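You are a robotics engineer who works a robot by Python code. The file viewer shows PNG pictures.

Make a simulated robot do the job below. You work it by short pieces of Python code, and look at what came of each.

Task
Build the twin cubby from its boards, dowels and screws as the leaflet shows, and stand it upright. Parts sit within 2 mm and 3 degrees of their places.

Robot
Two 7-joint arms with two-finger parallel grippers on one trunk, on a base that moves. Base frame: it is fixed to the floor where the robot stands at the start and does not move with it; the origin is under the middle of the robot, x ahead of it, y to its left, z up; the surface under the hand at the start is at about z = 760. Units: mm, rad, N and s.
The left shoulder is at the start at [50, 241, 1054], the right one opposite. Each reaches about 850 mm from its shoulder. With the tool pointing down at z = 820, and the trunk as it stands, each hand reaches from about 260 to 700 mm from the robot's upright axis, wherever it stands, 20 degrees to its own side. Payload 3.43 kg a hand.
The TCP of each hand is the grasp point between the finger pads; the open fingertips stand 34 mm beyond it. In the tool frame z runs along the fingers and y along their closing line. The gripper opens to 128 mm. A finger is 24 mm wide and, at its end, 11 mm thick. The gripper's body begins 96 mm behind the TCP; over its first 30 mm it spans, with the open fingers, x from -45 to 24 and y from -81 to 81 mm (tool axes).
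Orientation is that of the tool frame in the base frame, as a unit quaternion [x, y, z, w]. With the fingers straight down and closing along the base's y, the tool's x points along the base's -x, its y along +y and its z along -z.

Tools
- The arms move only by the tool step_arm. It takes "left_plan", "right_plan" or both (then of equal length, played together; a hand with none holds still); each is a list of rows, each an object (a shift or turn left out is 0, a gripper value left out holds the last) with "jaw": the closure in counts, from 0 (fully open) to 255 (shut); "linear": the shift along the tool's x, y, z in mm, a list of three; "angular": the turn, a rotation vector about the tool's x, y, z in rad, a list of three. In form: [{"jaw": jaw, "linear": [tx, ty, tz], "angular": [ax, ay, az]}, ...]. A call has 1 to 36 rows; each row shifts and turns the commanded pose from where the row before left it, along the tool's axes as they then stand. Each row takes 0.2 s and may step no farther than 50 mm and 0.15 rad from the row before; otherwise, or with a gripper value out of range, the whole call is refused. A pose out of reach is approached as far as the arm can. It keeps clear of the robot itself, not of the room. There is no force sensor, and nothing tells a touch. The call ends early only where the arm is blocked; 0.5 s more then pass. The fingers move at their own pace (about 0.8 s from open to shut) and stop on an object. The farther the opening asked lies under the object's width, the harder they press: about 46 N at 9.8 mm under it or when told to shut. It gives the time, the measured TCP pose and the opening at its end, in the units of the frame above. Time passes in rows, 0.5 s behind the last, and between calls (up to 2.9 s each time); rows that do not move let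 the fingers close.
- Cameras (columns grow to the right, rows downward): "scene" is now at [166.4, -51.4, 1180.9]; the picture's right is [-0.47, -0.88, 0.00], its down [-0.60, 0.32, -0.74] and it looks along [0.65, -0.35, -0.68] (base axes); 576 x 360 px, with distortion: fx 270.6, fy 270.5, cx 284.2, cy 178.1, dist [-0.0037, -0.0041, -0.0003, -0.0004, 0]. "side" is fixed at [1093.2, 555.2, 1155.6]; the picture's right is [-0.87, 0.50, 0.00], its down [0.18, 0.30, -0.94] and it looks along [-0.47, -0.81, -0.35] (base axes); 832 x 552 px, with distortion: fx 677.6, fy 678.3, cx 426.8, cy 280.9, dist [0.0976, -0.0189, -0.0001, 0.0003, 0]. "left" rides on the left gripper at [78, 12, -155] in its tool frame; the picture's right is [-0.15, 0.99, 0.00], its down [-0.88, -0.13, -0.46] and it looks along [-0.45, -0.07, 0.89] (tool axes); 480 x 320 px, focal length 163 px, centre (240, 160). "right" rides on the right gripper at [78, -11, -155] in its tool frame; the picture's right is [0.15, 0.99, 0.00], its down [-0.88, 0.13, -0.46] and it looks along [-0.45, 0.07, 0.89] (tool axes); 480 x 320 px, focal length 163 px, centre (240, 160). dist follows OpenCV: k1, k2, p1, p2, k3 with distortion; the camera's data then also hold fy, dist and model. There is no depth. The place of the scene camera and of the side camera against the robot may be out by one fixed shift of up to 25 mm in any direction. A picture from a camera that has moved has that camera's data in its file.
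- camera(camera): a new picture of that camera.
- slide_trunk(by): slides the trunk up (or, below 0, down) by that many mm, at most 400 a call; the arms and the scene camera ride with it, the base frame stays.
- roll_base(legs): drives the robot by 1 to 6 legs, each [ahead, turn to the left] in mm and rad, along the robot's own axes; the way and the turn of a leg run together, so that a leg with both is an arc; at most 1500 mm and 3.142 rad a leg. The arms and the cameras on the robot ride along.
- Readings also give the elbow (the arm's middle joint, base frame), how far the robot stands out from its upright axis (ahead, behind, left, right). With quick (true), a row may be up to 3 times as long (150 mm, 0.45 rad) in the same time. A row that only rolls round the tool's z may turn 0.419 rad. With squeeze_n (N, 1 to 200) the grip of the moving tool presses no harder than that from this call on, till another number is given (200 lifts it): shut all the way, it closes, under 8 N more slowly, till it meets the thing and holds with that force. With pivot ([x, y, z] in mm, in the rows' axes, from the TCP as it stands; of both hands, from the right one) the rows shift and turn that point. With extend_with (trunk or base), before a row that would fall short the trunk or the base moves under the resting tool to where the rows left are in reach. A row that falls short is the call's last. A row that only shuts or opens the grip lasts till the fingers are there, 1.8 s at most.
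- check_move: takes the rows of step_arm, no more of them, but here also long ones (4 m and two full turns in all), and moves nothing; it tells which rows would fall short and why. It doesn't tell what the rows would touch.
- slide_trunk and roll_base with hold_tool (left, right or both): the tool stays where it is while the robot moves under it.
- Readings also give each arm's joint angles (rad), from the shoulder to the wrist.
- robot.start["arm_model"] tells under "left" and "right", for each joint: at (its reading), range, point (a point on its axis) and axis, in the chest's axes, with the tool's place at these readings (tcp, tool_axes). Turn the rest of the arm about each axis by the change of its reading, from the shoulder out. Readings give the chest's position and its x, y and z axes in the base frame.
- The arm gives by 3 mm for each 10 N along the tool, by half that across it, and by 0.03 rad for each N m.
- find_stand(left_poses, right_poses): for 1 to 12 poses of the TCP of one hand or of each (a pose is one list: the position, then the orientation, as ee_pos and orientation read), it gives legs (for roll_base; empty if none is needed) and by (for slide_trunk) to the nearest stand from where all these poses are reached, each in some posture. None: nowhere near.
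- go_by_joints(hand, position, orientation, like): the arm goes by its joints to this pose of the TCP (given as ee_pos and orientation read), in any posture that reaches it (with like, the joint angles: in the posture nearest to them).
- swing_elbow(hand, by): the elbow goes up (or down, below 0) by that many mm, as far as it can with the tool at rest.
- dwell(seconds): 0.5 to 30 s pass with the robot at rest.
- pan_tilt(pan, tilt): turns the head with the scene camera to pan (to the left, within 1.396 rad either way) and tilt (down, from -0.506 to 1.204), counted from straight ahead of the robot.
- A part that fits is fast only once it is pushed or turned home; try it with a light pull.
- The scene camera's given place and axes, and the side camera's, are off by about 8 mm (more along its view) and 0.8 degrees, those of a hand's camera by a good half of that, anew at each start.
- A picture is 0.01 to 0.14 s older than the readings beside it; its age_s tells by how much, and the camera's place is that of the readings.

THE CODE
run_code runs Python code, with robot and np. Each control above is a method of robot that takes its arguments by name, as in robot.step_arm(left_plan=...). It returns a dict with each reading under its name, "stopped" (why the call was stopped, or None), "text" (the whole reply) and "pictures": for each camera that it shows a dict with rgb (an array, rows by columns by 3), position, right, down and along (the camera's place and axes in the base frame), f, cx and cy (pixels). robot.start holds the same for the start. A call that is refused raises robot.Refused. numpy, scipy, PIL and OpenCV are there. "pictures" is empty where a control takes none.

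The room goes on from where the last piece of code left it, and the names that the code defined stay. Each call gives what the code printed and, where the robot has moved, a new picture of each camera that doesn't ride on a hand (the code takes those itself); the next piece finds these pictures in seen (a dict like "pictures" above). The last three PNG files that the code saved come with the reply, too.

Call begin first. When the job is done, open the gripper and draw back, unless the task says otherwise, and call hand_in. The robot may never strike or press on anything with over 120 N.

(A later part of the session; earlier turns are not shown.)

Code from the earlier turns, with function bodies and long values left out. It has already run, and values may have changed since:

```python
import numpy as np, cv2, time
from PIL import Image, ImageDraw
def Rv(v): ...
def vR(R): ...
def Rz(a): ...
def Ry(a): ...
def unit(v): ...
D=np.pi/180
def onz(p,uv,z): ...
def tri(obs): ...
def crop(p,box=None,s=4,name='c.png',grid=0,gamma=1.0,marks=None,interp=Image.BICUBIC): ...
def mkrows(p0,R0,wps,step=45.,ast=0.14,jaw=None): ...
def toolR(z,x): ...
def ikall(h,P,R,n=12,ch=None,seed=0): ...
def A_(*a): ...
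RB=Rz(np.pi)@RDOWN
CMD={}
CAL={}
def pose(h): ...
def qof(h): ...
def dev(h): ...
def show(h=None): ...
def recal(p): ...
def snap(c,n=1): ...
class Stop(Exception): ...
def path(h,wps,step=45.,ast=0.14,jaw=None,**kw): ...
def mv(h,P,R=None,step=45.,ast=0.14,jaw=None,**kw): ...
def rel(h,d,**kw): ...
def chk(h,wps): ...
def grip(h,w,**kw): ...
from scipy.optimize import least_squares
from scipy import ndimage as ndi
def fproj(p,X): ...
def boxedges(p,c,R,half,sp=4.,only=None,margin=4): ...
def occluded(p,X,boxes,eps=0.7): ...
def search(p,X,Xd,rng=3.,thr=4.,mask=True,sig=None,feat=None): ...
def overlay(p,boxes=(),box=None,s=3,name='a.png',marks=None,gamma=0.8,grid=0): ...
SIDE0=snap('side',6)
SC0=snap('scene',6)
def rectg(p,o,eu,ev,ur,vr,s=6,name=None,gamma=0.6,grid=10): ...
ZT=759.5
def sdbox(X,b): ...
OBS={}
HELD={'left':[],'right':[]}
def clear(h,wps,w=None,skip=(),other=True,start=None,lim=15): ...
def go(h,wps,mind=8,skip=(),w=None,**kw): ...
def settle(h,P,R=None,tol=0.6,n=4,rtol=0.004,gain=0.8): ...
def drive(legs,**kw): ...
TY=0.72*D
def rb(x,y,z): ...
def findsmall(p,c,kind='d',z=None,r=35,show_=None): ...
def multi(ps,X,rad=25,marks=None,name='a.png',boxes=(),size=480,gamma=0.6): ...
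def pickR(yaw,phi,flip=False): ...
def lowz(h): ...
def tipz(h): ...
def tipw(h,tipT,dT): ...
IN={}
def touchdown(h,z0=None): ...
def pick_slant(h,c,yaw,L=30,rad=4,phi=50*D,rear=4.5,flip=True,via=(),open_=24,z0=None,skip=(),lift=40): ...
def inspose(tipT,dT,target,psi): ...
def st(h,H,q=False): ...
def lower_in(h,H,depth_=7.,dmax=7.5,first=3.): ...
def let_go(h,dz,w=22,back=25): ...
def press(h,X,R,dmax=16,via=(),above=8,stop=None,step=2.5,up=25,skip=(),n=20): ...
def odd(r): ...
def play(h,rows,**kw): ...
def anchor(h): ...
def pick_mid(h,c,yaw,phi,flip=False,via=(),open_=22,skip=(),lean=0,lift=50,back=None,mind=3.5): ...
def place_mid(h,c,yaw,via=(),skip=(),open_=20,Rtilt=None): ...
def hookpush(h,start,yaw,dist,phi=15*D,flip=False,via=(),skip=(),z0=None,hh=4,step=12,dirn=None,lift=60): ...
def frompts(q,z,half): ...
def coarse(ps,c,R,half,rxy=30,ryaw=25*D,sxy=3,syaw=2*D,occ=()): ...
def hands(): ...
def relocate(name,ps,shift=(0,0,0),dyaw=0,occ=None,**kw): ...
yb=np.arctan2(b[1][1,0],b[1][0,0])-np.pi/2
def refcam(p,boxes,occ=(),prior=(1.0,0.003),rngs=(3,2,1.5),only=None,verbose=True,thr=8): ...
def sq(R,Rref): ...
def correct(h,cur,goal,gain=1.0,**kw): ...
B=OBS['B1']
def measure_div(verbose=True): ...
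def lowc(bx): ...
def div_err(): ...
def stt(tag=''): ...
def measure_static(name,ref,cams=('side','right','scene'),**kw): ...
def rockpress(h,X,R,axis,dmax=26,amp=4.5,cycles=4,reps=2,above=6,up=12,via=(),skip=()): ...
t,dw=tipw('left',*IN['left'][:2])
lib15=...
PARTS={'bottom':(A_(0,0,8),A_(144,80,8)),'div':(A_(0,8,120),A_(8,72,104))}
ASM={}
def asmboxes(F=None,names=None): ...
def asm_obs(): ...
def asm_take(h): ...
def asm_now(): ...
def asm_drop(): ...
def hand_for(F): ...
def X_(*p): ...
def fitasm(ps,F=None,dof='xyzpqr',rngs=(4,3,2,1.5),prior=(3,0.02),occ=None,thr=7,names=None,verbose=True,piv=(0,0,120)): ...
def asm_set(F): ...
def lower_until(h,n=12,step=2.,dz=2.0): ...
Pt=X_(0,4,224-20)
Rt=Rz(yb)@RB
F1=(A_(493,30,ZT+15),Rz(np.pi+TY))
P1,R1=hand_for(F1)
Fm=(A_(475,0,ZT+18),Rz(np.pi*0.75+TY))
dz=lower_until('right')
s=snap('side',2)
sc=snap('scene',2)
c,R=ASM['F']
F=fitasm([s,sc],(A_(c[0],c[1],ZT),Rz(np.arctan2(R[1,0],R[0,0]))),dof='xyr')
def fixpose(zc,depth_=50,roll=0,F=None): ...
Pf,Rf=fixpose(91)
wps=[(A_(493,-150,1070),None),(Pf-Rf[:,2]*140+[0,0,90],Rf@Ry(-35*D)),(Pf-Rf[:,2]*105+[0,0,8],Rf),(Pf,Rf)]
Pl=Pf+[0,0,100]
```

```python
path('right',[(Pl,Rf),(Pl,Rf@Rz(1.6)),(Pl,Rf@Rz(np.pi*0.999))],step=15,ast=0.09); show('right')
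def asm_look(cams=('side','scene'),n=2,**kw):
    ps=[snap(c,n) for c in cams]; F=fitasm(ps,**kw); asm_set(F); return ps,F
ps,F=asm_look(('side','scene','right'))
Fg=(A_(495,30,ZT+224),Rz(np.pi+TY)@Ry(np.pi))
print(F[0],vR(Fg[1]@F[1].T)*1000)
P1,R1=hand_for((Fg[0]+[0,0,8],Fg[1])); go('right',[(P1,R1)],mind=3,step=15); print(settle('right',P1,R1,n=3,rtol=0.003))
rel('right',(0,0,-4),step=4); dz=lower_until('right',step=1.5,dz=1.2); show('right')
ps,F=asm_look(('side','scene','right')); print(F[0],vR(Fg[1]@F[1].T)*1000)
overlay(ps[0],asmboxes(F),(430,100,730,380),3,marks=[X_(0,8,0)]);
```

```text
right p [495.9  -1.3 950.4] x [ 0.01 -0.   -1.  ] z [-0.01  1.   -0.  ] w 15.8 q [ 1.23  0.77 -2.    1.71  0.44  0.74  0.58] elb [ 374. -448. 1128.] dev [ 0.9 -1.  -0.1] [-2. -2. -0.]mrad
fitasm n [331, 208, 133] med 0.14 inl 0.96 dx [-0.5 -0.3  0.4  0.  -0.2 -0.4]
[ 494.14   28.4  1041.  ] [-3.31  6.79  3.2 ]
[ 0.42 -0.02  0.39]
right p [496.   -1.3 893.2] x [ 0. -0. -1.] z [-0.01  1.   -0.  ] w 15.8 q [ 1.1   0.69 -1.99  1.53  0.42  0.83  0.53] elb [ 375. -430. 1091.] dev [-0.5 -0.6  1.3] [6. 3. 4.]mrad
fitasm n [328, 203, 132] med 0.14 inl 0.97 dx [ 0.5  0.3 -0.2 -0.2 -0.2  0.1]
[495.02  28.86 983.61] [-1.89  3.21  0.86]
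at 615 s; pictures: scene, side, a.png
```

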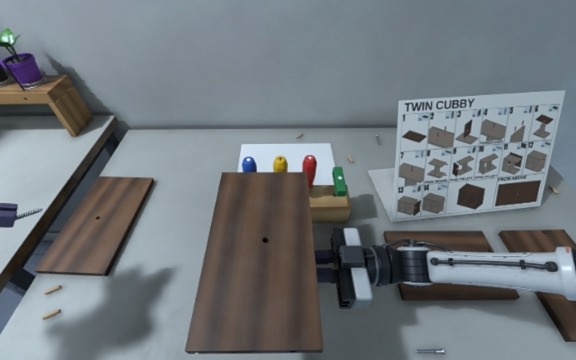

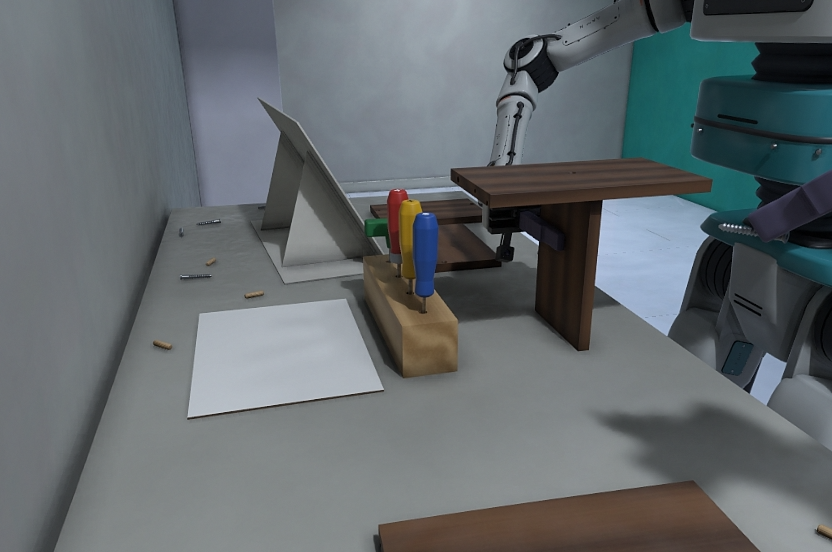

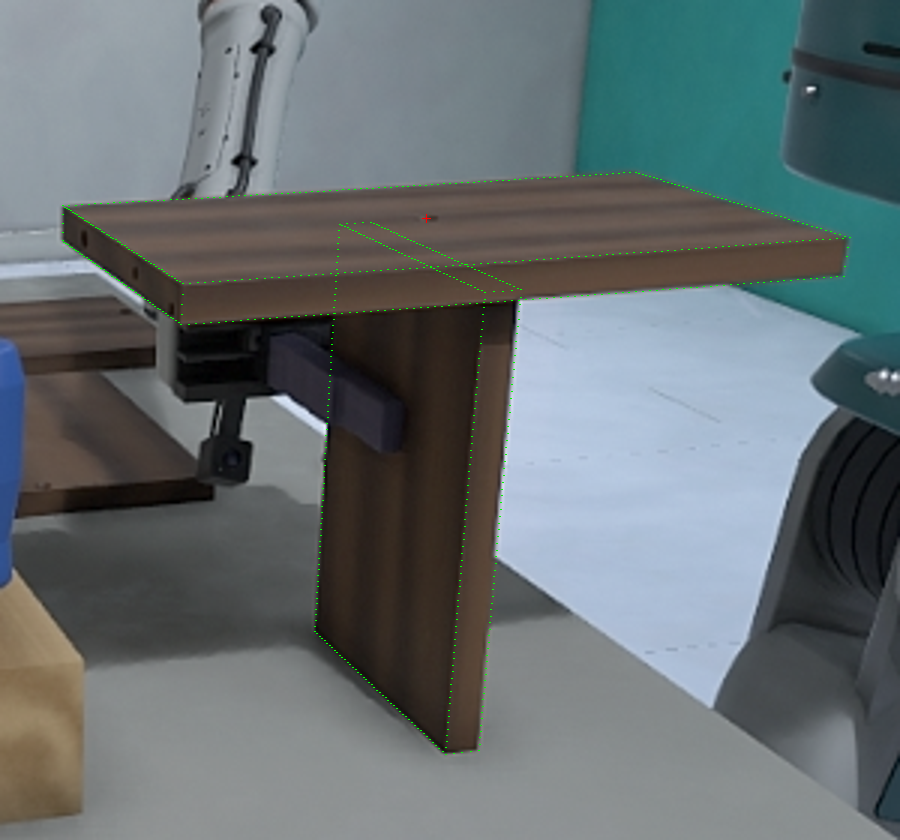

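```python
H=X_(0,8,0); tipT,dT,L=IN['left']
P,R=inspose(tipT,dT,H+[0,0,12],-70*D)
w=[(A_(480,330,1090),Rz(40*D)@RB),(P+[0,90,40],R),(P,R)]
print(qof('left'),chk('left',w)[:200])
go('left',w); print(settle('left',P,R)); anchor('left'); show('left')
t,dw=tipw('left',tipT,dT)
ps=[snap('side',3),snap('scene',3),snap('left',3)]
multi(ps,t+[0,0,18],42,[t,t-dw*50,H]);
```

```text
[ 1.64  1.8  -1.71  1.77  2.36 -1.14 -1.27] left hand would fall short: row 26, 27 (row 26: joint 7 at its end (1 is at the shoulder); short by 12.0 mm and 0.122 rad; another posture of the arm reaches the last pose; with extend_with the robot 
Traceback (most recent call last):
  File "code77", line 6, in <module>
    go('left',w); print(settle('left',P,R)); anchor('left'); show('left')
    ~~^^^^^^^^^^
Stop: left hand would fall short: row 26, 27 (row 26: joint 7 at its end (1 is at the shoulder); short by 12.0 mm and 0.122 rad; another posture of the arm reaches the last pose; with extend_with the robot looks for a place from which the rows are in reach)
at 615 s; pictures: scene, side
```

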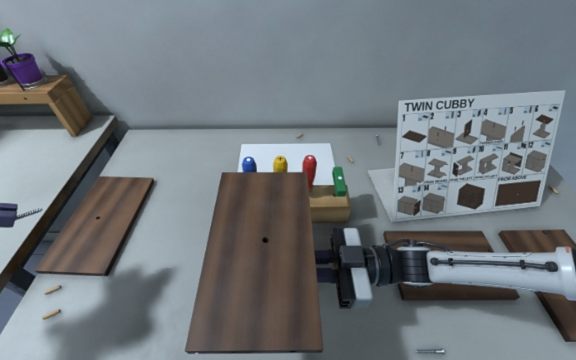

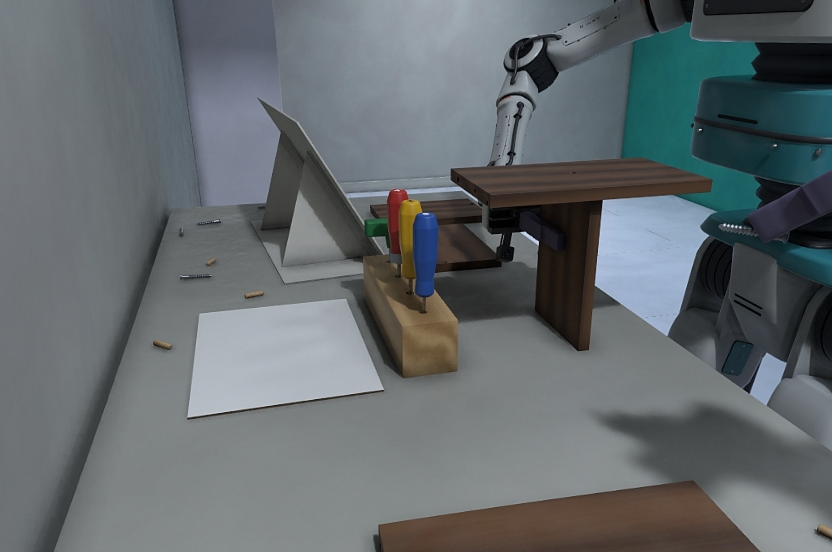

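```python
lib16 = r'''
def twistpath(p0,R0,P,R,alt=0,n=None):
    z0,z1=R0[:,2],R[:,2]; ax=np.cross(z0,z1); s=np.linalg.norm(ax); an=np.arctan2(s,z0@z1); sw=ax/s*an if s>1e-6 else np.zeros(3)
    M=(Rv(sw)@R0).T@R; tw=np.arctan2(M[1,0],M[0,0])
    if alt: tw-=2*np.pi*np.sign(tw)
    n=n or max(1,int(np.ceil(max(abs(tw)/0.55,an/0.55))))
    return [(p0+(np.array(P,float)-p0)*i/n,Rv(sw*i/n)@R0@Rz(tw*i/n)) for i in range(1,n+1)]
def chk(h,wps):
    p0,R0=CMD[h]
    rows=mkrows(p0,R0,wps,step=45,ast=0.14)
    if len(rows)>36: rows=mkrows(p0,R0,wps,step=120,ast=0.3)
    if len(rows)>36: rows=mkrows(p0,R0,wps,step=400,ast=1.0)
    return robot.check_move(**{h+'_plan':rows})['text']
def route(h,wps,mind=8,skip=(),then=(),dry=False,**kw):
    """like go, but tries both ways round for the largest roll"""
    errs=[]
    for alt in(0,1):
        p0,R0=CMD[h]; segs=[]; tws=[]
        for P,R in wps:
            R=R0 if R is None else R; segs.append((p0,R0,np.array(P,float),R))
            tws.append(np.linalg.norm(vR(R0.T@R))); p0,R0=np.array(P,float),R
        k=int(np.argmax(tws)); w=[]
        for i,sg in enumerate(segs): w+=twistpath(*sg,alt=alt and i==k)
        t=chk(h,w+list(then)); c=clear(h,w,skip=skip,lim=mind)
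        if 'every row' in t and not c:
            if dry: return w
            return path(h,w,**kw)
        errs.append((t[:170],c))
    if dry: return None
    raise Stop(str(errs))
'''
open('lib16.py','w').write(lib16); exec(lib16)
Rm=Rz(-70*D)@RB@Ry(40*D)
route('left',[(A_(490,360,1070),None),(A_(490,300,1080),Rm),(P+[0,90,40],R),(P,R)]); print(settle('left',P,R)); anchor('left'); show('left')
t,dw=tipw('left',tipT,dT)
ps=[snap('side',3),snap('scene',3),snap('left',3)]
multi(ps,t+[0,0,18],42,[t,t-dw*50,H]);
```

```text
[-0.71 -1.07  1.53]
left p [ 486.5   47.6 1053.1] x [ 0.26 -0.72  0.64] z [ 0.22 -0.6  -0.77] w 5.6 q [ 2.52  0.59 -2.56  2.33  2.11 -0.19  3.01] elb [ 329.  403. 1420.] dev [0. 0. 0.] [0. 0. 0.]mrad
at 626 s; pictures: scene, side, a.png
```

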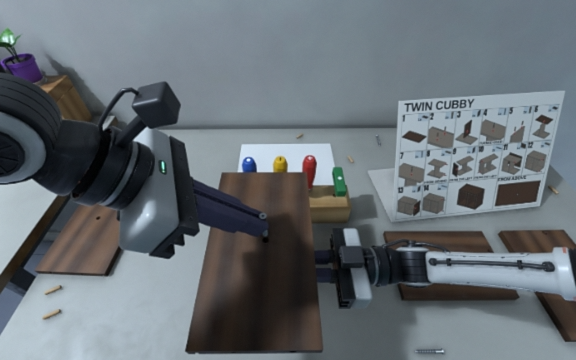

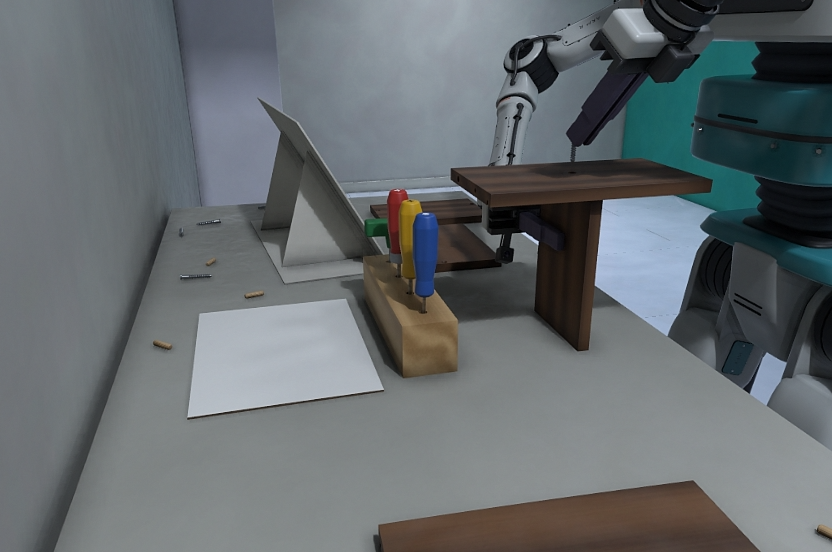

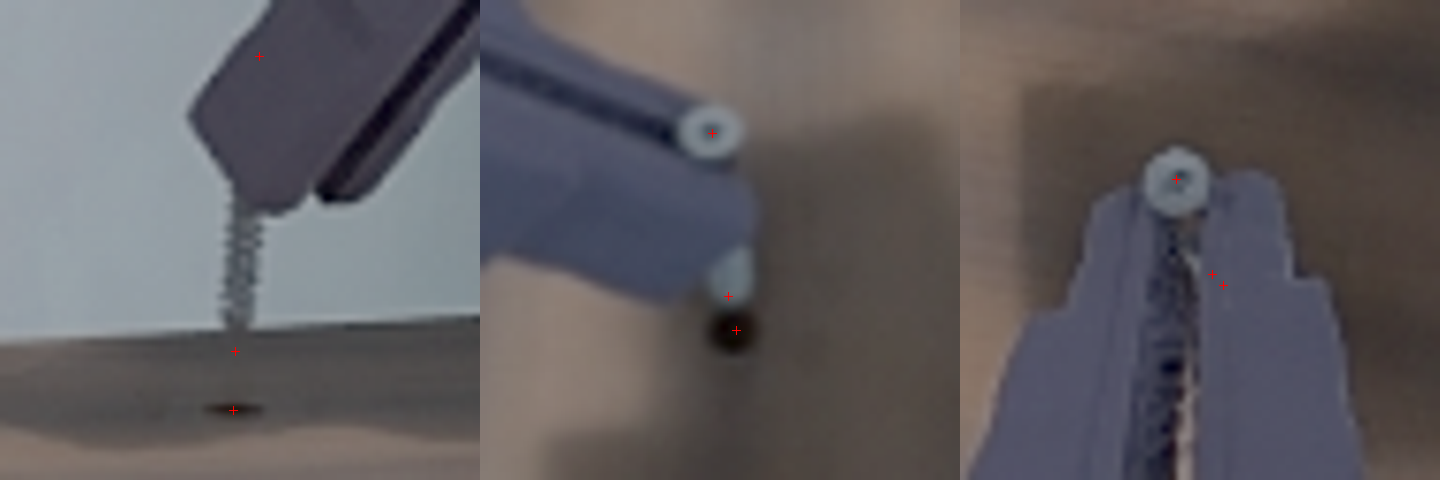

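```python
print(chk('left',[(CMD['left'][0]+[0,0,-33],CMD['left'][1])])[:200])
def screw_in_hole(h,H,maxd=21):
    e=st(h,H,1); rel(h,-e+[0,0,3],step=5); e=st(h,H,1)
    for i in range(3):
        if np.hypot(*e[:2])<0.9: break
        rel(h,-e*[0.7,0.7,0]); e=st(h,H,1)
    dz0=dev(h)[0][2]; log=[]
    for i in range(14):
        rel(h,-e*[0.4,0.4,0]+[0,0,-2.2]); e=st(h,H,1); dz=dev(h)[0][2]-dz0; log.append((*e.round(1),round(dz,1)))
        if e[2]<-maxd or dz>3: break
    print(np.array(log).tolist()); return e,dz
e,dz=screw_in_hole('left',H); show('left')
t,dw=tipw('left',tipT,dT)
ps=[snap('side',3),snap('scene',3),snap('left',3)]
multi(ps,H+[0,0,15],42,[t,t-dw*50,H]);
```

```text
left hand would fall short: row 1 (row 1: joint 3, 7 at its end (1 is at the shoulder); short by 23.0 mm and 0.017 rad; another posture of the arm reaches the last pose; with extend_with the robot loo
left p [ 487.4   46.4 1043.3] x [ 0.26 -0.72  0.64] z [ 0.21 -0.61 -0.77] w 5.6 q [ 2.48  0.59 -2.56  2.31  2.1  -0.18  3.  ] elb [ 337.  399. 1414.] dev [0. 0. 0.] [0. 0. 0.]mrad
['left hand out of reach, approached as far as the arm can: row 1 (row 1: joint 3, 7 at its end (1 is at the shoulder); short by 4.0 mm and 0.017 rad)']
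Traceback (most recent call last):
  File "code79", line 13, in <module>
    e,dz=screw_in_hole('left',H); show('left')
         ~~~~~~~~~~~~~^^^^^^^^^^
  File "code79", line 10, in screw_in_hole
    rel(h,-e*[0.4,0.4,0]+[0,0,-2.2]); e=st(h,H,1); dz=dev(h)[0][2]-dz0; log.append((*e.round(1),round(dz,1)))
    ~~~^^^^^^^^^^^^^^^^^^^^^^^^^^^^^
Stop: None ['left hand out of reach, approached as far as the arm can: row 1 (row 1: joint 3, 7 at its end (1 is at the shoulder); short by 4.0 mm and 0.017 rad)']
at 631 s; pictures: scene, side
```

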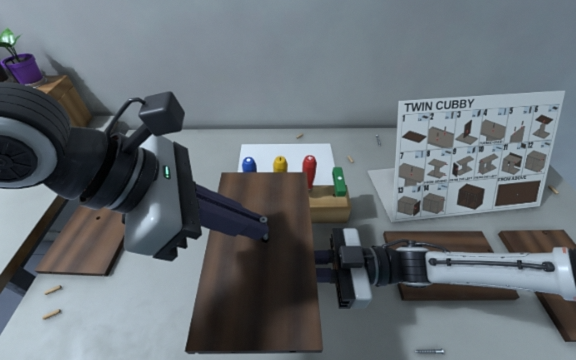

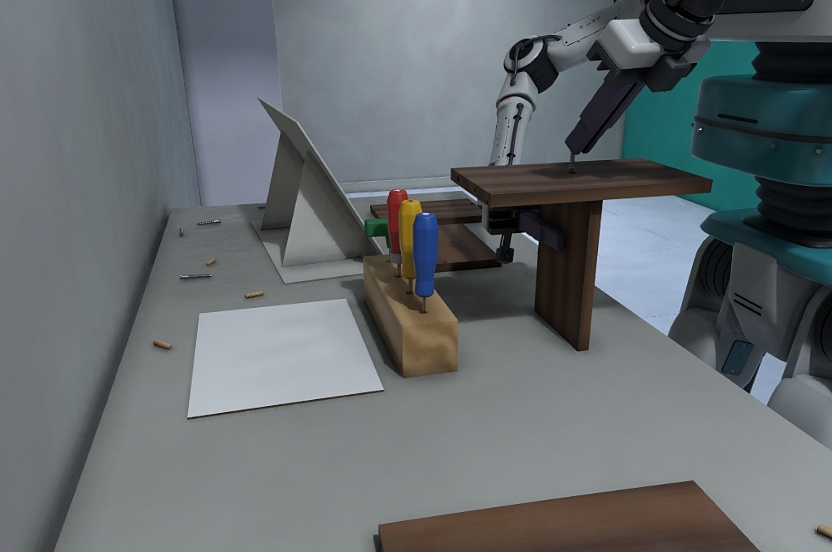

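```python
mv('left',CMD['left'][0]+[0,0,14],step=7); print(chk('left',[(CMD['left'][0]+[0,120,50],CMD['left'][1])])[:150])
go('left',[(CMD['left'][0]+[0,20,40],None)],mind=5); 
for psi in(-90,-70,-40):
    P,R=inspose(tipT,dT,H+[0,0,0],psi*D)
    for o in ikall('left',P,R,n=12)[:3]: print(psi,'  ',o[0],round(o[2],2),o[3].round(0))
show('left')
```

```text
every row is in reach
-90    [ 1.05  0.79 -0.93  2.1  -1.5   1.32 -0.39] 0.41 [ 367.  447. 1113.]
-90    [ 2.03  0.84 -2.08  2.1   2.17 -0.68  2.49] 0.41 [ 363.  457. 1303.]
-90    [ 1.9   0.88 -1.92  2.1  -1.08  0.76 -0.57] 0.41 [ 365.  465. 1276.]
-70    [-0.85  2.37  0.81  2.33 -1.47  0.4   0.2 ] 0.19 [ 346.  443. 1358.]
-70    [ 1.01  0.82 -0.91  2.33 -1.79  1.29  0.13] 0.19 [ 357.  454. 1107.]
-70    [ 2.22  0.81 -2.26  2.33 -1.51  0.47  0.21] 0.19 [ 348.  452. 1342.]
left p [ 484.9   67.7 1101. ] x [ 0.26 -0.72  0.64] z [ 0.21 -0.61 -0.77] w 5.6 q [ 2.57  0.81 -2.43  2.31  2.22 -0.48  2.91] elb [ 297.  452. 1397.] dev [-2.4  1.4  3.7] [-1. -2.  0.]mrad
at 632 s; pictures: scene, side
```

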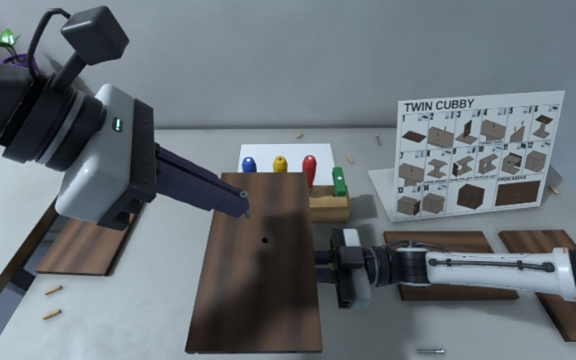

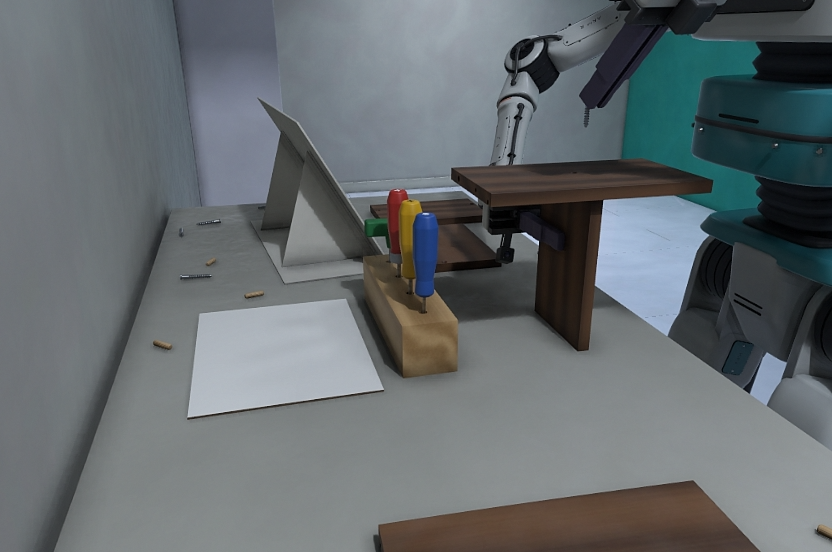

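```python
anchor('left')
P,R=inspose(tipT,dT,H+[0,0,10],-102*D)
route('left',[(P+[0,0,40],R),(P,R)],then=[(P+[0,0,-33],R)]); print(settle('left',P,R,n=3)); anchor('left'); show('left')
ps,F=asm_look(('side','scene','right')); H=X_(0,8,0)
e,dz=screw_in_hole('left',H); show('left')
t,dw=tipw('left',tipT,dT)
ps=[snap('side',3),snap('scene',3),snap('left',3)]
multi(ps,H+[0,0,15],42,[t,t-dw*50,H]);
```

```text
[0.08 0.25 0.03]
left p [ 500.7   47.3 1052.6] x [-0.16 -0.75  0.64] z [-0.13 -0.63 -0.77] w 5.6 q [ 2.    0.78 -2.04  1.96  2.38 -0.84  2.16] elb [ 376.  441. 1302.] dev [0. 0. 0.] [0. 0. 0.]mrad
fitasm n [323, 186, 139] med 0.17 inl 0.93 dx [-0.7 -0.7 -1.5 -1.1 -0.1 -0. ]
[[0.8, -0.3, -1.2, -0.1], [-0.1, -0.8, -3.3, 0.0], [0.0, 0.5, -4.3, 1.2], [1.3, -0.7, -8.0, -0.3], [1.1, 0.5, -8.9, 0.9], [0.5, 0.4, -11.9, 0.1], [0.0, -0.5, -14.2, 0.0], [1.5, 0.2, -14.9, 1.6], [-0.2, 1.1, -16.0, 2.7], [-0.9, 0.8, -18.2, 2.7], [-0.6, -0.4, -20.7, 2.4], [-0.8, -0.5, -20.7, 4.5]]
left p [ 500.    47.5 1021.9] x [-0.17 -0.75  0.64] z [-0.13 -0.63 -0.77] w 5.6 q [ 1.96  0.78 -2.08  1.96  2.36 -0.78  2.11] elb [ 383.  444. 1292.] dev [0.8 0.1 2.6] [-6. -6. -7.]mrad
at 642 s; pictures: scene, side, a.png
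```

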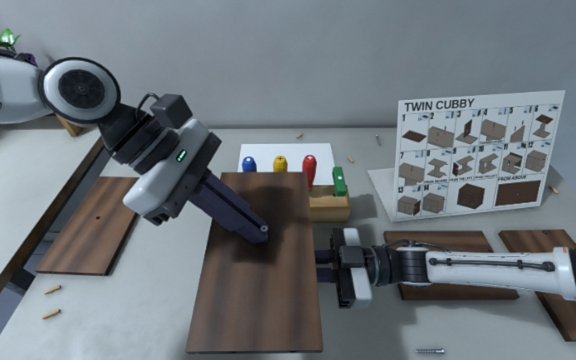

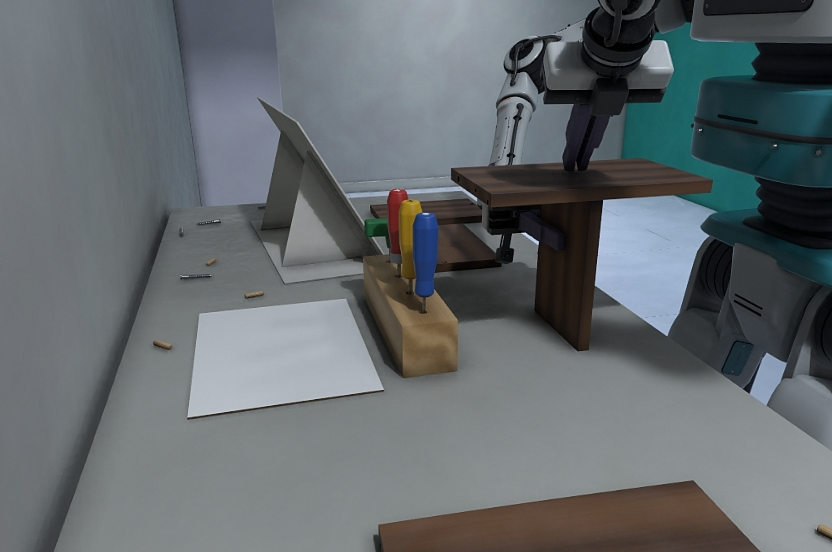

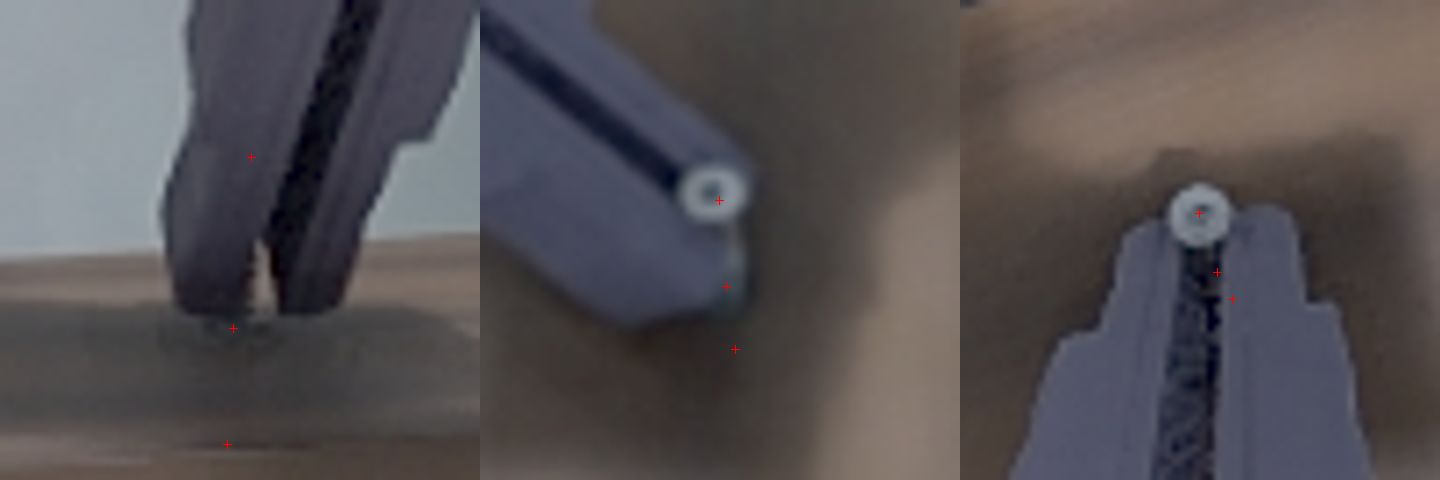

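```python
HELD['left']=[]; let_go('left',2.6,w=26,back=35); anchor('left')
head=H+[0,0,29.5]; OBS['screw']=(H+[0,0,15],np.eye(3),A_(5,5,15))
def campose(h,target,R,dist,uv=(240,30)):
    k=CAL[h]; r=unit([(uv[0]-k['cx'])/k['f'],(uv[1]-k['cy'])/k['f'],1]); r=R@k['R']@r
    return np.array(target,float)-r*dist-R@k['t']
R=pickR(-85*D,38*D,True); P=campose('left',head,R,78,(240,25)); print(P,R[:,0],R[:,2])
route('left',[(A_(495,150,1110),None),(A_(490,100,1150),R),(P+[0,0,50],R),(P,R)],mind=10); show('left')
p=snap('left',4); s=snap('side',3); sc=snap('scene',3)
multi([p,s,sc],head,16,None,size=480);
```

```text
[ 486.67 -100.01 1007.87] [-0.07  0.79 -0.62] [ 0.05 -0.61 -0.79]
left p [ 486.4 -101.6 1005.8] x [-0.07  0.79 -0.61] z [ 0.05 -0.61 -0.79] w 26.4 q [ 1.75  0.38 -1.83  1.97  1.57 -0.68  0.14] elb [ 452.  335. 1263.] dev [-0.2 -1.6 -2.1] [4. 3. 4.]mrad
at 652 s; pictures: scene, side, a.png
```

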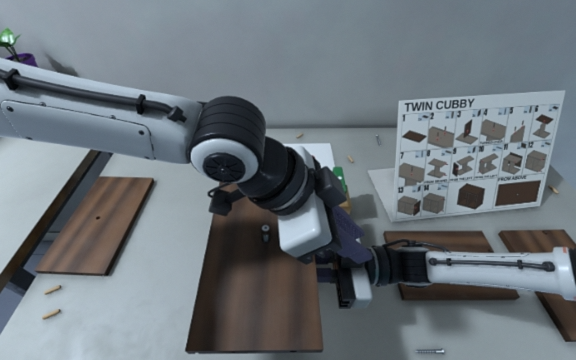

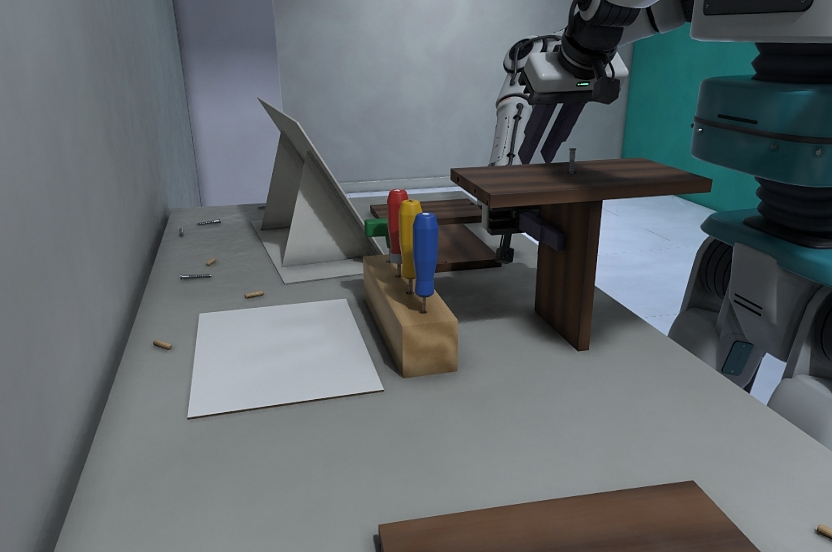

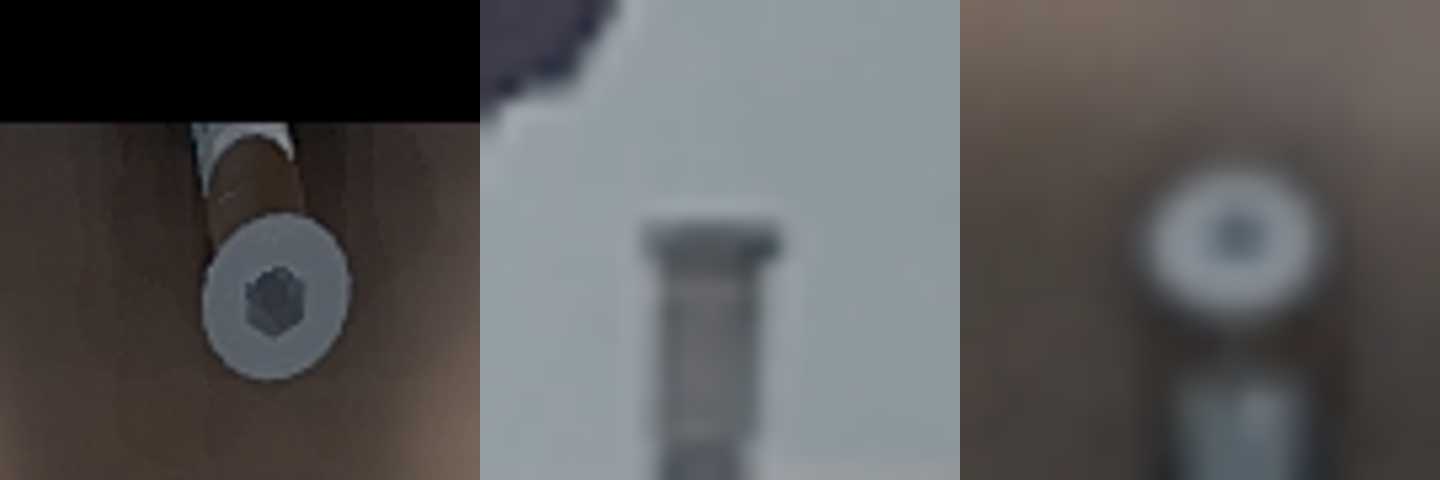

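```python
uh=fproj(p,head); print(uh)
hd,err=tri([(p,uh+A_(37,57)/7.06),(s,fproj(s,head)+A_(-9,-14)/17),(sc,fproj(sc,head)+A_(-5,0)/17)]); print(hd,hd-H,err)
im1=rectg(p,hd,(1,0,0),(0,1,0),(-8,8),(-8,8),30,None,0.5,grid=2); hexpic=p
go('left',[(CMD['left'][0]+[0,40,130],None)])
Rg=Rz(np.pi/2+TY)@RB; Pg=A_(706.5,67.5,910)
w=route('left',[(A_(600,120,1110),Rg),(Pg+[0,0,125],Rg)],then=[(Pg,Rg)],dry=True); print(w is not None, qof('left'))
if w: path('left',w)
grip('left',70); show('left')
p=snap('left',3); s=snap('side',3); sc=snap('scene',3)
im2=multi([p,s],A_(706,67,930),45,[(705.3,67.7,955.2)],name=None)
Image.fromarray(np.hstack([im1,im2])).save('a.png')
```

```text
[242.25  22.02]
[ 495.81   20.45 1014.24] [ 0.63 -0.67 30.6 ] [array([-3.17, -4.35]), array([-0.08, -0.1 ]), array([ 0.74, -0.8 ])]
True [ 1.94  0.54 -1.61  1.98  1.95 -0.93 -0.03]
left p [ 710.1   65.3 1031.5] x [-0.01  1.    0.  ] z [-0.  0. -1.] w 70.0 q [ 1.77  0.07 -1.83  0.78  1.88 -1.55 -0.87] elb [ 469.  240. 1271.] dev [ 3.6 -2.2 -3.5] [4. 5. 0.]mrad
at 657 s; pictures: scene, side, a.png
```

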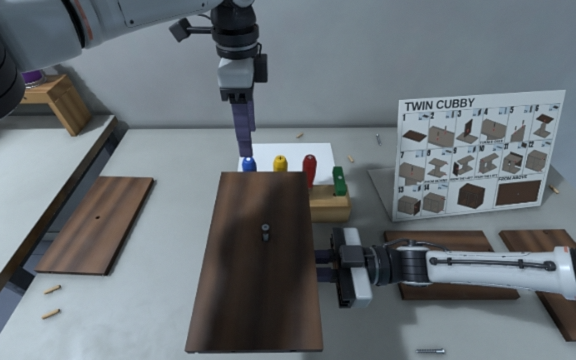

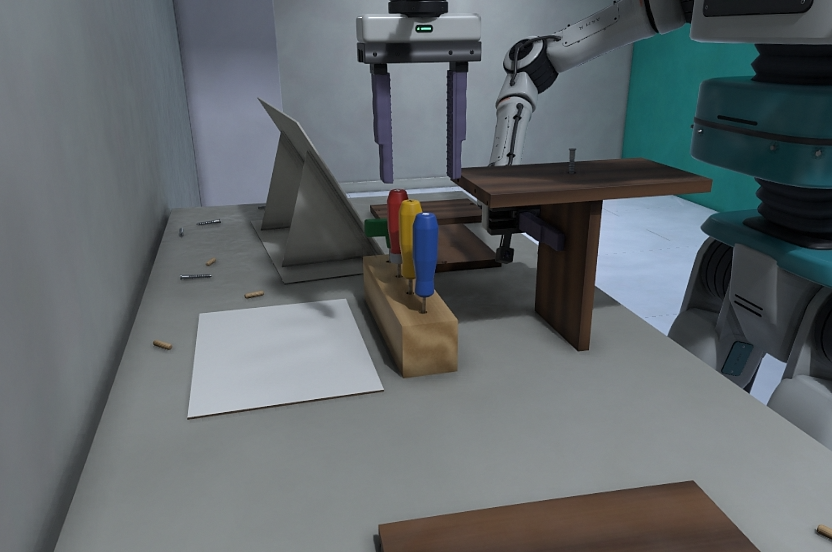

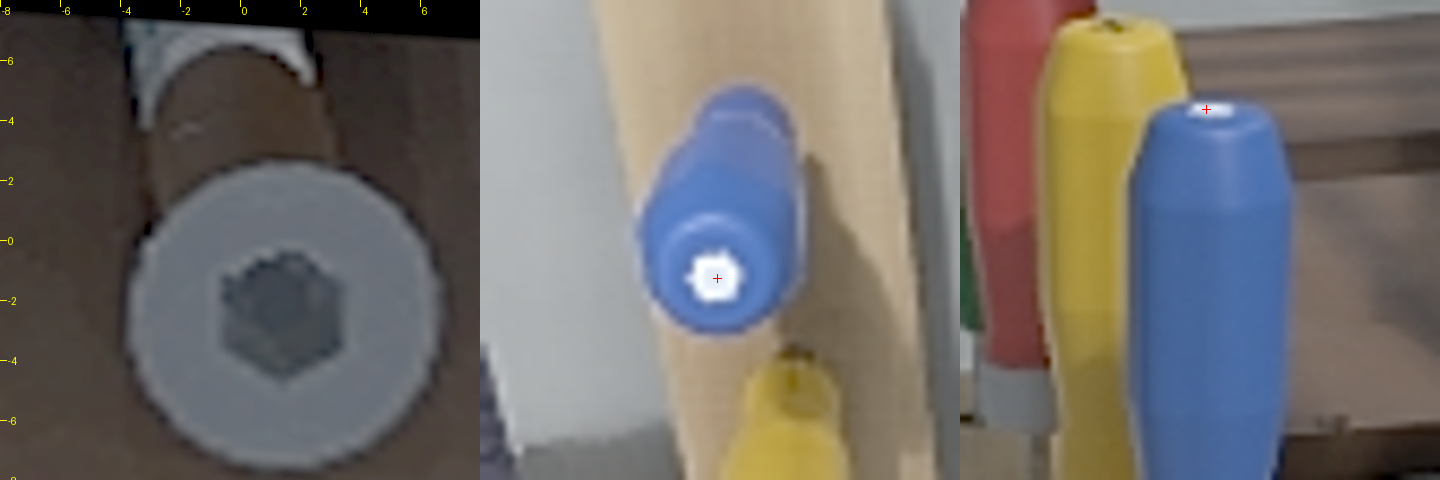

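```python
print(onz(recal(SIDE0),(423,311.3),829.7),onz(recal(SC0),(257,134.3),829.7))
multi([recal(SC0),recal(SIDE0)],A_(708,68,860),45,[(704.8,67.7,955.2),(709.8,68,829.7),(708.8,68,856)],name='b.png')
Pg=A_(706.3,67.8,910); grip('left',52)
settle('left',Pg+[0,0,100],Rg,n=4,tol=0.7,rtol=0.003); anchor('left')
print(clear('left',[(Pg,Rg)],lim=20))
mv('left',Pg,Rg,step=20); print(settle('left',Pg,Rg,n=4,tol=0.6,rtol=0.003))
print(grip('left',0)); show('left'); GRIPDRV=pose('left')
anchor('left'); rel('left',(0.5,0,25),step=6); rel('left',(0,0,75),step=12); show('left')
s=snap('side',3); crop(s,(380,60,470,320),5,'a.png',grid=10,gamma=0.7);
```

```text
[708.91  71.39 829.7 ] [712.24  71.72 829.7 ]
{'blue': (9.1, 'tip-', 0)}
[-0.03  0.48  0.4 ]
26.3
left p [706.5  67.2 909.5] x [-0.01  1.   -0.01] z [ 0.   -0.01 -1.  ] w 26.3 q [ 1.57  0.09 -1.89  0.81  1.79 -1.34 -0.85] elb [ 472.  247. 1214.] dev [-0.5 -1.2 -0.7] [-4. -9. -6.]mrad
left p [ 706.7   67.3 1012.9] x [-0.01  1.   -0.01] z [-0.   -0.01 -1.  ] w 26.3 q [ 1.73  0.1  -1.83  0.84  1.86 -1.5  -0.85] elb [ 467.  253. 1264.] dev [-0.2  0.1  3.4] [ 0.  7. -0.]mrad
at 670 s; pictures: scene, side, b.png, a.png
```

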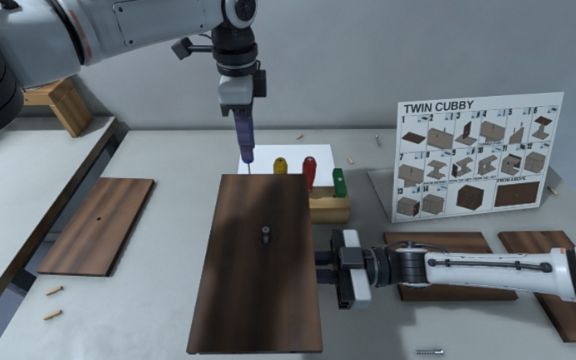

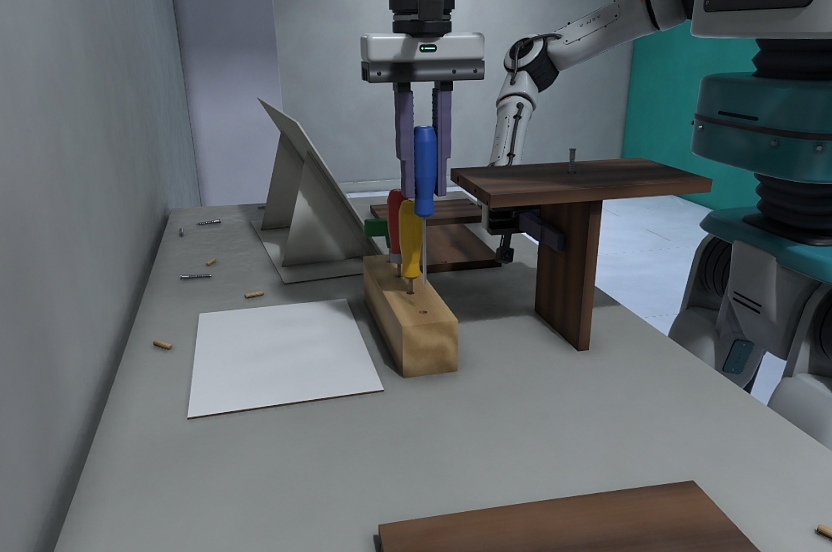

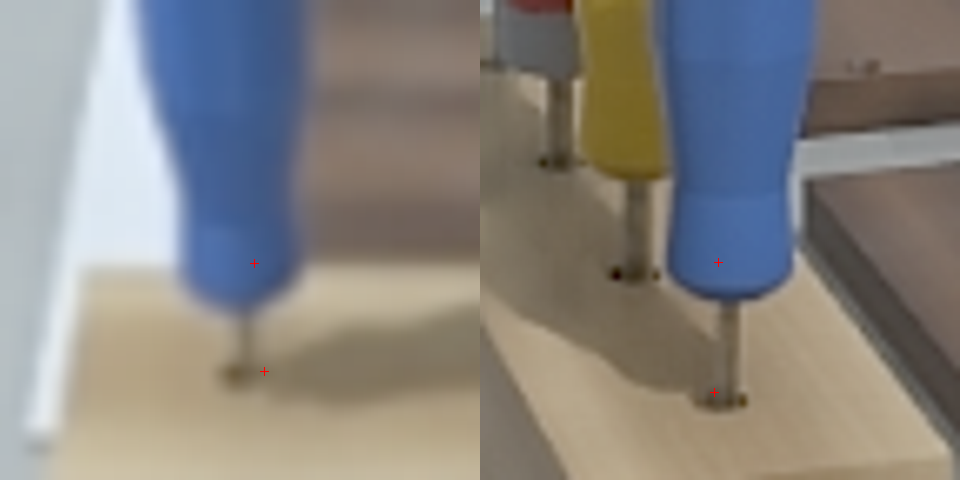

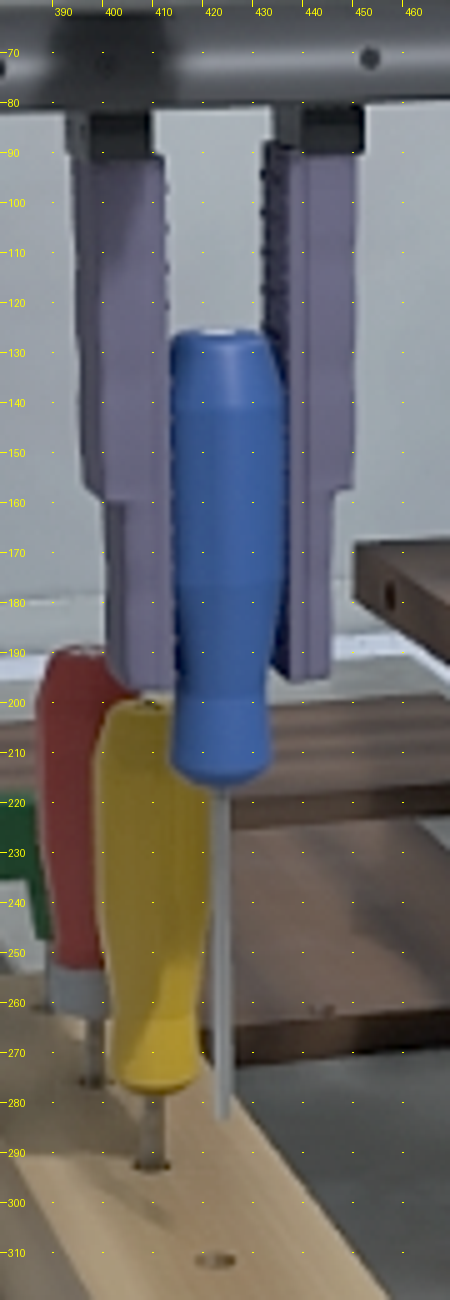

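```python
OBS.pop('blue'); HELD['left']=[(A_(0,0,5),np.eye(3),A_(15,13,50)),(A_(3,0,100),np.eye(3),A_(4,4,48))]
Pc=A_(495.5,21,1014+146+45)
go('left',[(A_(690,90,1170),Rg),(A_(600,60,1205),Rg),(Pc,Rg)]); show('left')
q7=qof('left')[6]
DP=[]
for dq in(-1.5,0,1.57,3.14):
    R=Rz(dq)@Rg; print(chk('left',twistpath(*CMD['left'],Pc,R))[:100]); path('left',twistpath(*CMD['left'],Pc,R),ast=0.14)
    DP.append((pose('left'),snap('side',3),snap('scene',3))); show('left')
ims=[np.vstack([multi([p],P+R@A_(0,0,110),55,[P+R@A_(0,0,145),P+R@A_(0,0,55)],name=None,size=360) for p in(s,sc)]) for (P,R),s,sc in DP]
Image.fromarray(np.hstack(ims)).save('a.png')
```

```text
left p [ 495.5   24.5 1208.4] x [-0.01  1.    0.01] z [-0.    0.01 -1.  ] w 26.3 q [ 2.18  0.29 -1.6   1.57  2.16 -1.72 -0.23] elb [ 405.  306. 1390.] dev [-0.   3.5  3.4] [5. 4. 0.]mrad
every row is in reach
left p [ 498.1   20.1 1207.4] x [ 1.    0.08 -0.  ] z [-0.  0. -1.] w 26.3 q [ 2.06  0.27 -1.45  1.57  2.06 -1.81 -1.67] elb [ 428.  303. 1364.] dev [ 2.6 -0.9  2.4] [3. 5. 1.]mrad
every row is in reach
left p [ 497.9   19.7 1207.5] x [-0.01  1.    0.01] z [-0.01  0.01 -1.  ] w 26.3 q [ 2.24  0.27 -1.67  1.56  2.22 -1.67 -0.26] elb [ 401.  300. 1402.] dev [ 2.4 -1.3  2.5] [6. 8. 0.]mrad
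every row is in reach
left p [ 497.9   19.5 1207.6] x [-1.   -0.02  0.01] z [-0.01  0.01 -1.  ] w 26.3 q [ 2.47  0.21 -1.97  1.56  2.45 -1.49  1.14] elb [ 357.  285. 1454.] dev [ 2.4 -1.5  2.6] [5. 7. 6.]mrad
every row is in reach
left p [ 496.7   19.5 1205.4] x [ 0.02 -1.    0.  ] z [-0.01 -0.   -1.  ] w 26.3 q [ 2.55  0.17 -2.09  1.56  2.55 -1.43  2.64] elb [ 341.  272. 1471.] dev [ 1.2 -1.5  0.4] [-1.  6.  6.]mrad
at 686 s; pictures: scene, side, a.png
```

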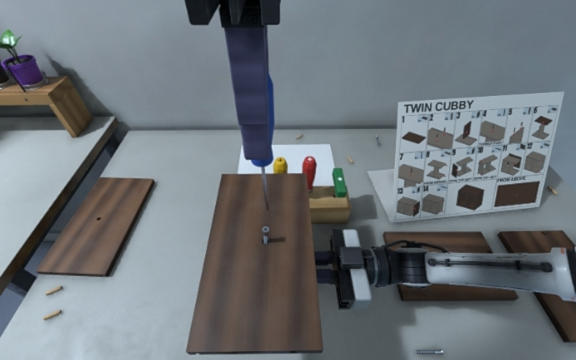

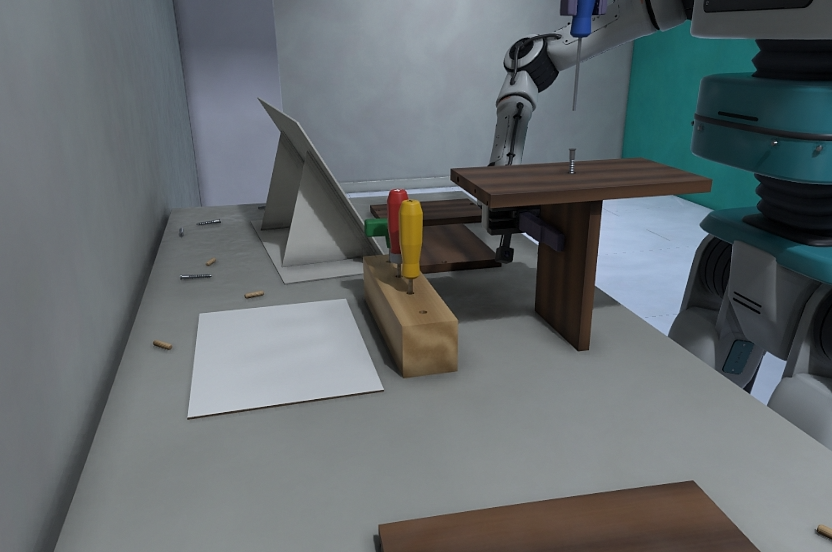

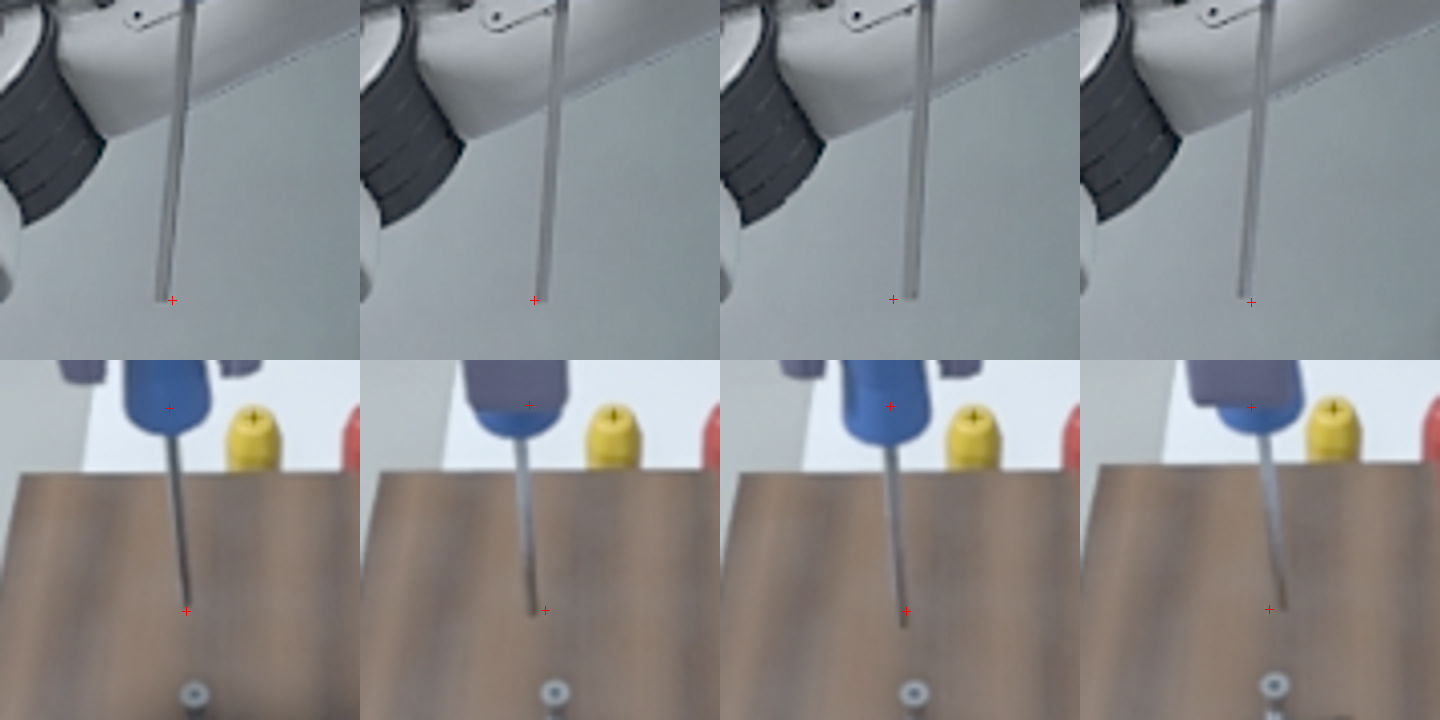

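```python
lib17 = r'''
def bar(p,A,Bp,r,rng=6.):
    """sideways offset (px) of a bar of radius r between the points A and B; also the pixel and the normal"""
    X=A+(Bp-A)*np.linspace(0,1,12)[:,None]; uv=fproj(p,X); t=unit(uv[-1]-uv[0]); n=A_(-t[1],t[0])
    Xm=(A+Bp)/2; side_=unit(np.cross(Bp-A,Xm-p['position'])); rp=abs((fproj(p,Xm+side_*r)-fproj(p,Xm))@n)
    s=np.arange(-rng-rp-2,rng+rp+2,0.1); G=(uv[:,None]+s[None,:,None]*n).astype(np.float32)
    pr=cv2.remap(p['rgb'].astype(np.float32),G[...,0],G[...,1],cv2.INTER_CUBIC,borderMode=cv2.BORDER_REPLICATE).mean(0)
    pr=ndi.gaussian_filter1d(pr,4,axis=0); g=np.linalg.norm(np.gradient(pr,axis=0),axis=1)
    o=np.arange(-rng,rng,0.05); best=(-1,0)
    for f in(0.9,1,1.1,1.2):
        sc=np.sqrt(np.interp(o-rp*f,s,g))+np.sqrt(np.interp(o+rp*f,s,g)); k=sc.argmax()
        if sc[k]>best[0]: best=(sc[k],o[k])
    return uv.mean(0)+n*best[1],n,best[0]
def fitdriver(DP,tip0,d0,segs=((3,18),(20,35),(37,52),(55,70)),r=2.15):
    x=np.r_[tip0[:2],d0[:2]/d0[2]*100,np.zeros(2)]; L=tip0[2]
    def ax(x): return A_(x[0],x[1],L),unit([x[2]/100,x[3]/100,1])
    for rng in(7,3):
        t,d=ax(x); ob=[]
        for (P,R),*ps in DP:
            for ci,p in enumerate(ps):
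                for a,b in segs:
                    uv,n,q=bar(p,P+R@(t-d*a),P+R@(t-d*b),r,rng); ob.append((P,R,p,ci,(a+b)/2,uv,n))
        def res(x):
            t,d=ax(x); return np.r_[[(fproj(p,P+R@(t-d*m))-uv)@n+x[4+ci] for P,R,p,ci,m,uv,n in ob],x[4:]*0.2]
        s=least_squares(res,x,loss='soft_l1',f_scale=0.5); x=s.x
    print('driver',x.round(2),'res',np.abs(s.fun).mean().round(2),s.fun[:-2].reshape(len(DP),-1).round(1).tolist())
    return ax(x)
'''
open('lib17.py','w').write(lib17); exec(lib17)
tD,dD=fitdriver(DP,A_(4,0,144.7),unit([0.028,0,1])); print(tD,dD)
ims=[np.vstack([multi([p],P+R@(tD-dD*10),20,[P+R@tD,P+R@(tD-dD*25)],name=None,size=360) for p in(s,sc)]) for (P,R),s,sc in DP]
Image.fromarray(np.hstack(ims)).save('a.png')
```

```text
driver [ 4.45  0.39  1.77  0.62  0.31 -0.01] res 0.26 [[-0.2, -0.2, -0.3, -0.5, -0.1, -0.1, -0.3, -0.1], [0.0, 0.1, 0.1, 0.2, -0.1, -0.4, 0.2, -0.1], [-0.3, -0.3, -0.2, -0.7, 0.3, 0.2, -0.4, 0.2], [0.8, 0.7, 0.7, 0.6, 0.2, 0.0, 0.4, 0.0]]
[  4.45   0.39 144.7 ] [0.02 0.01 1.  ]
at 686 s; pictures: a.png
```

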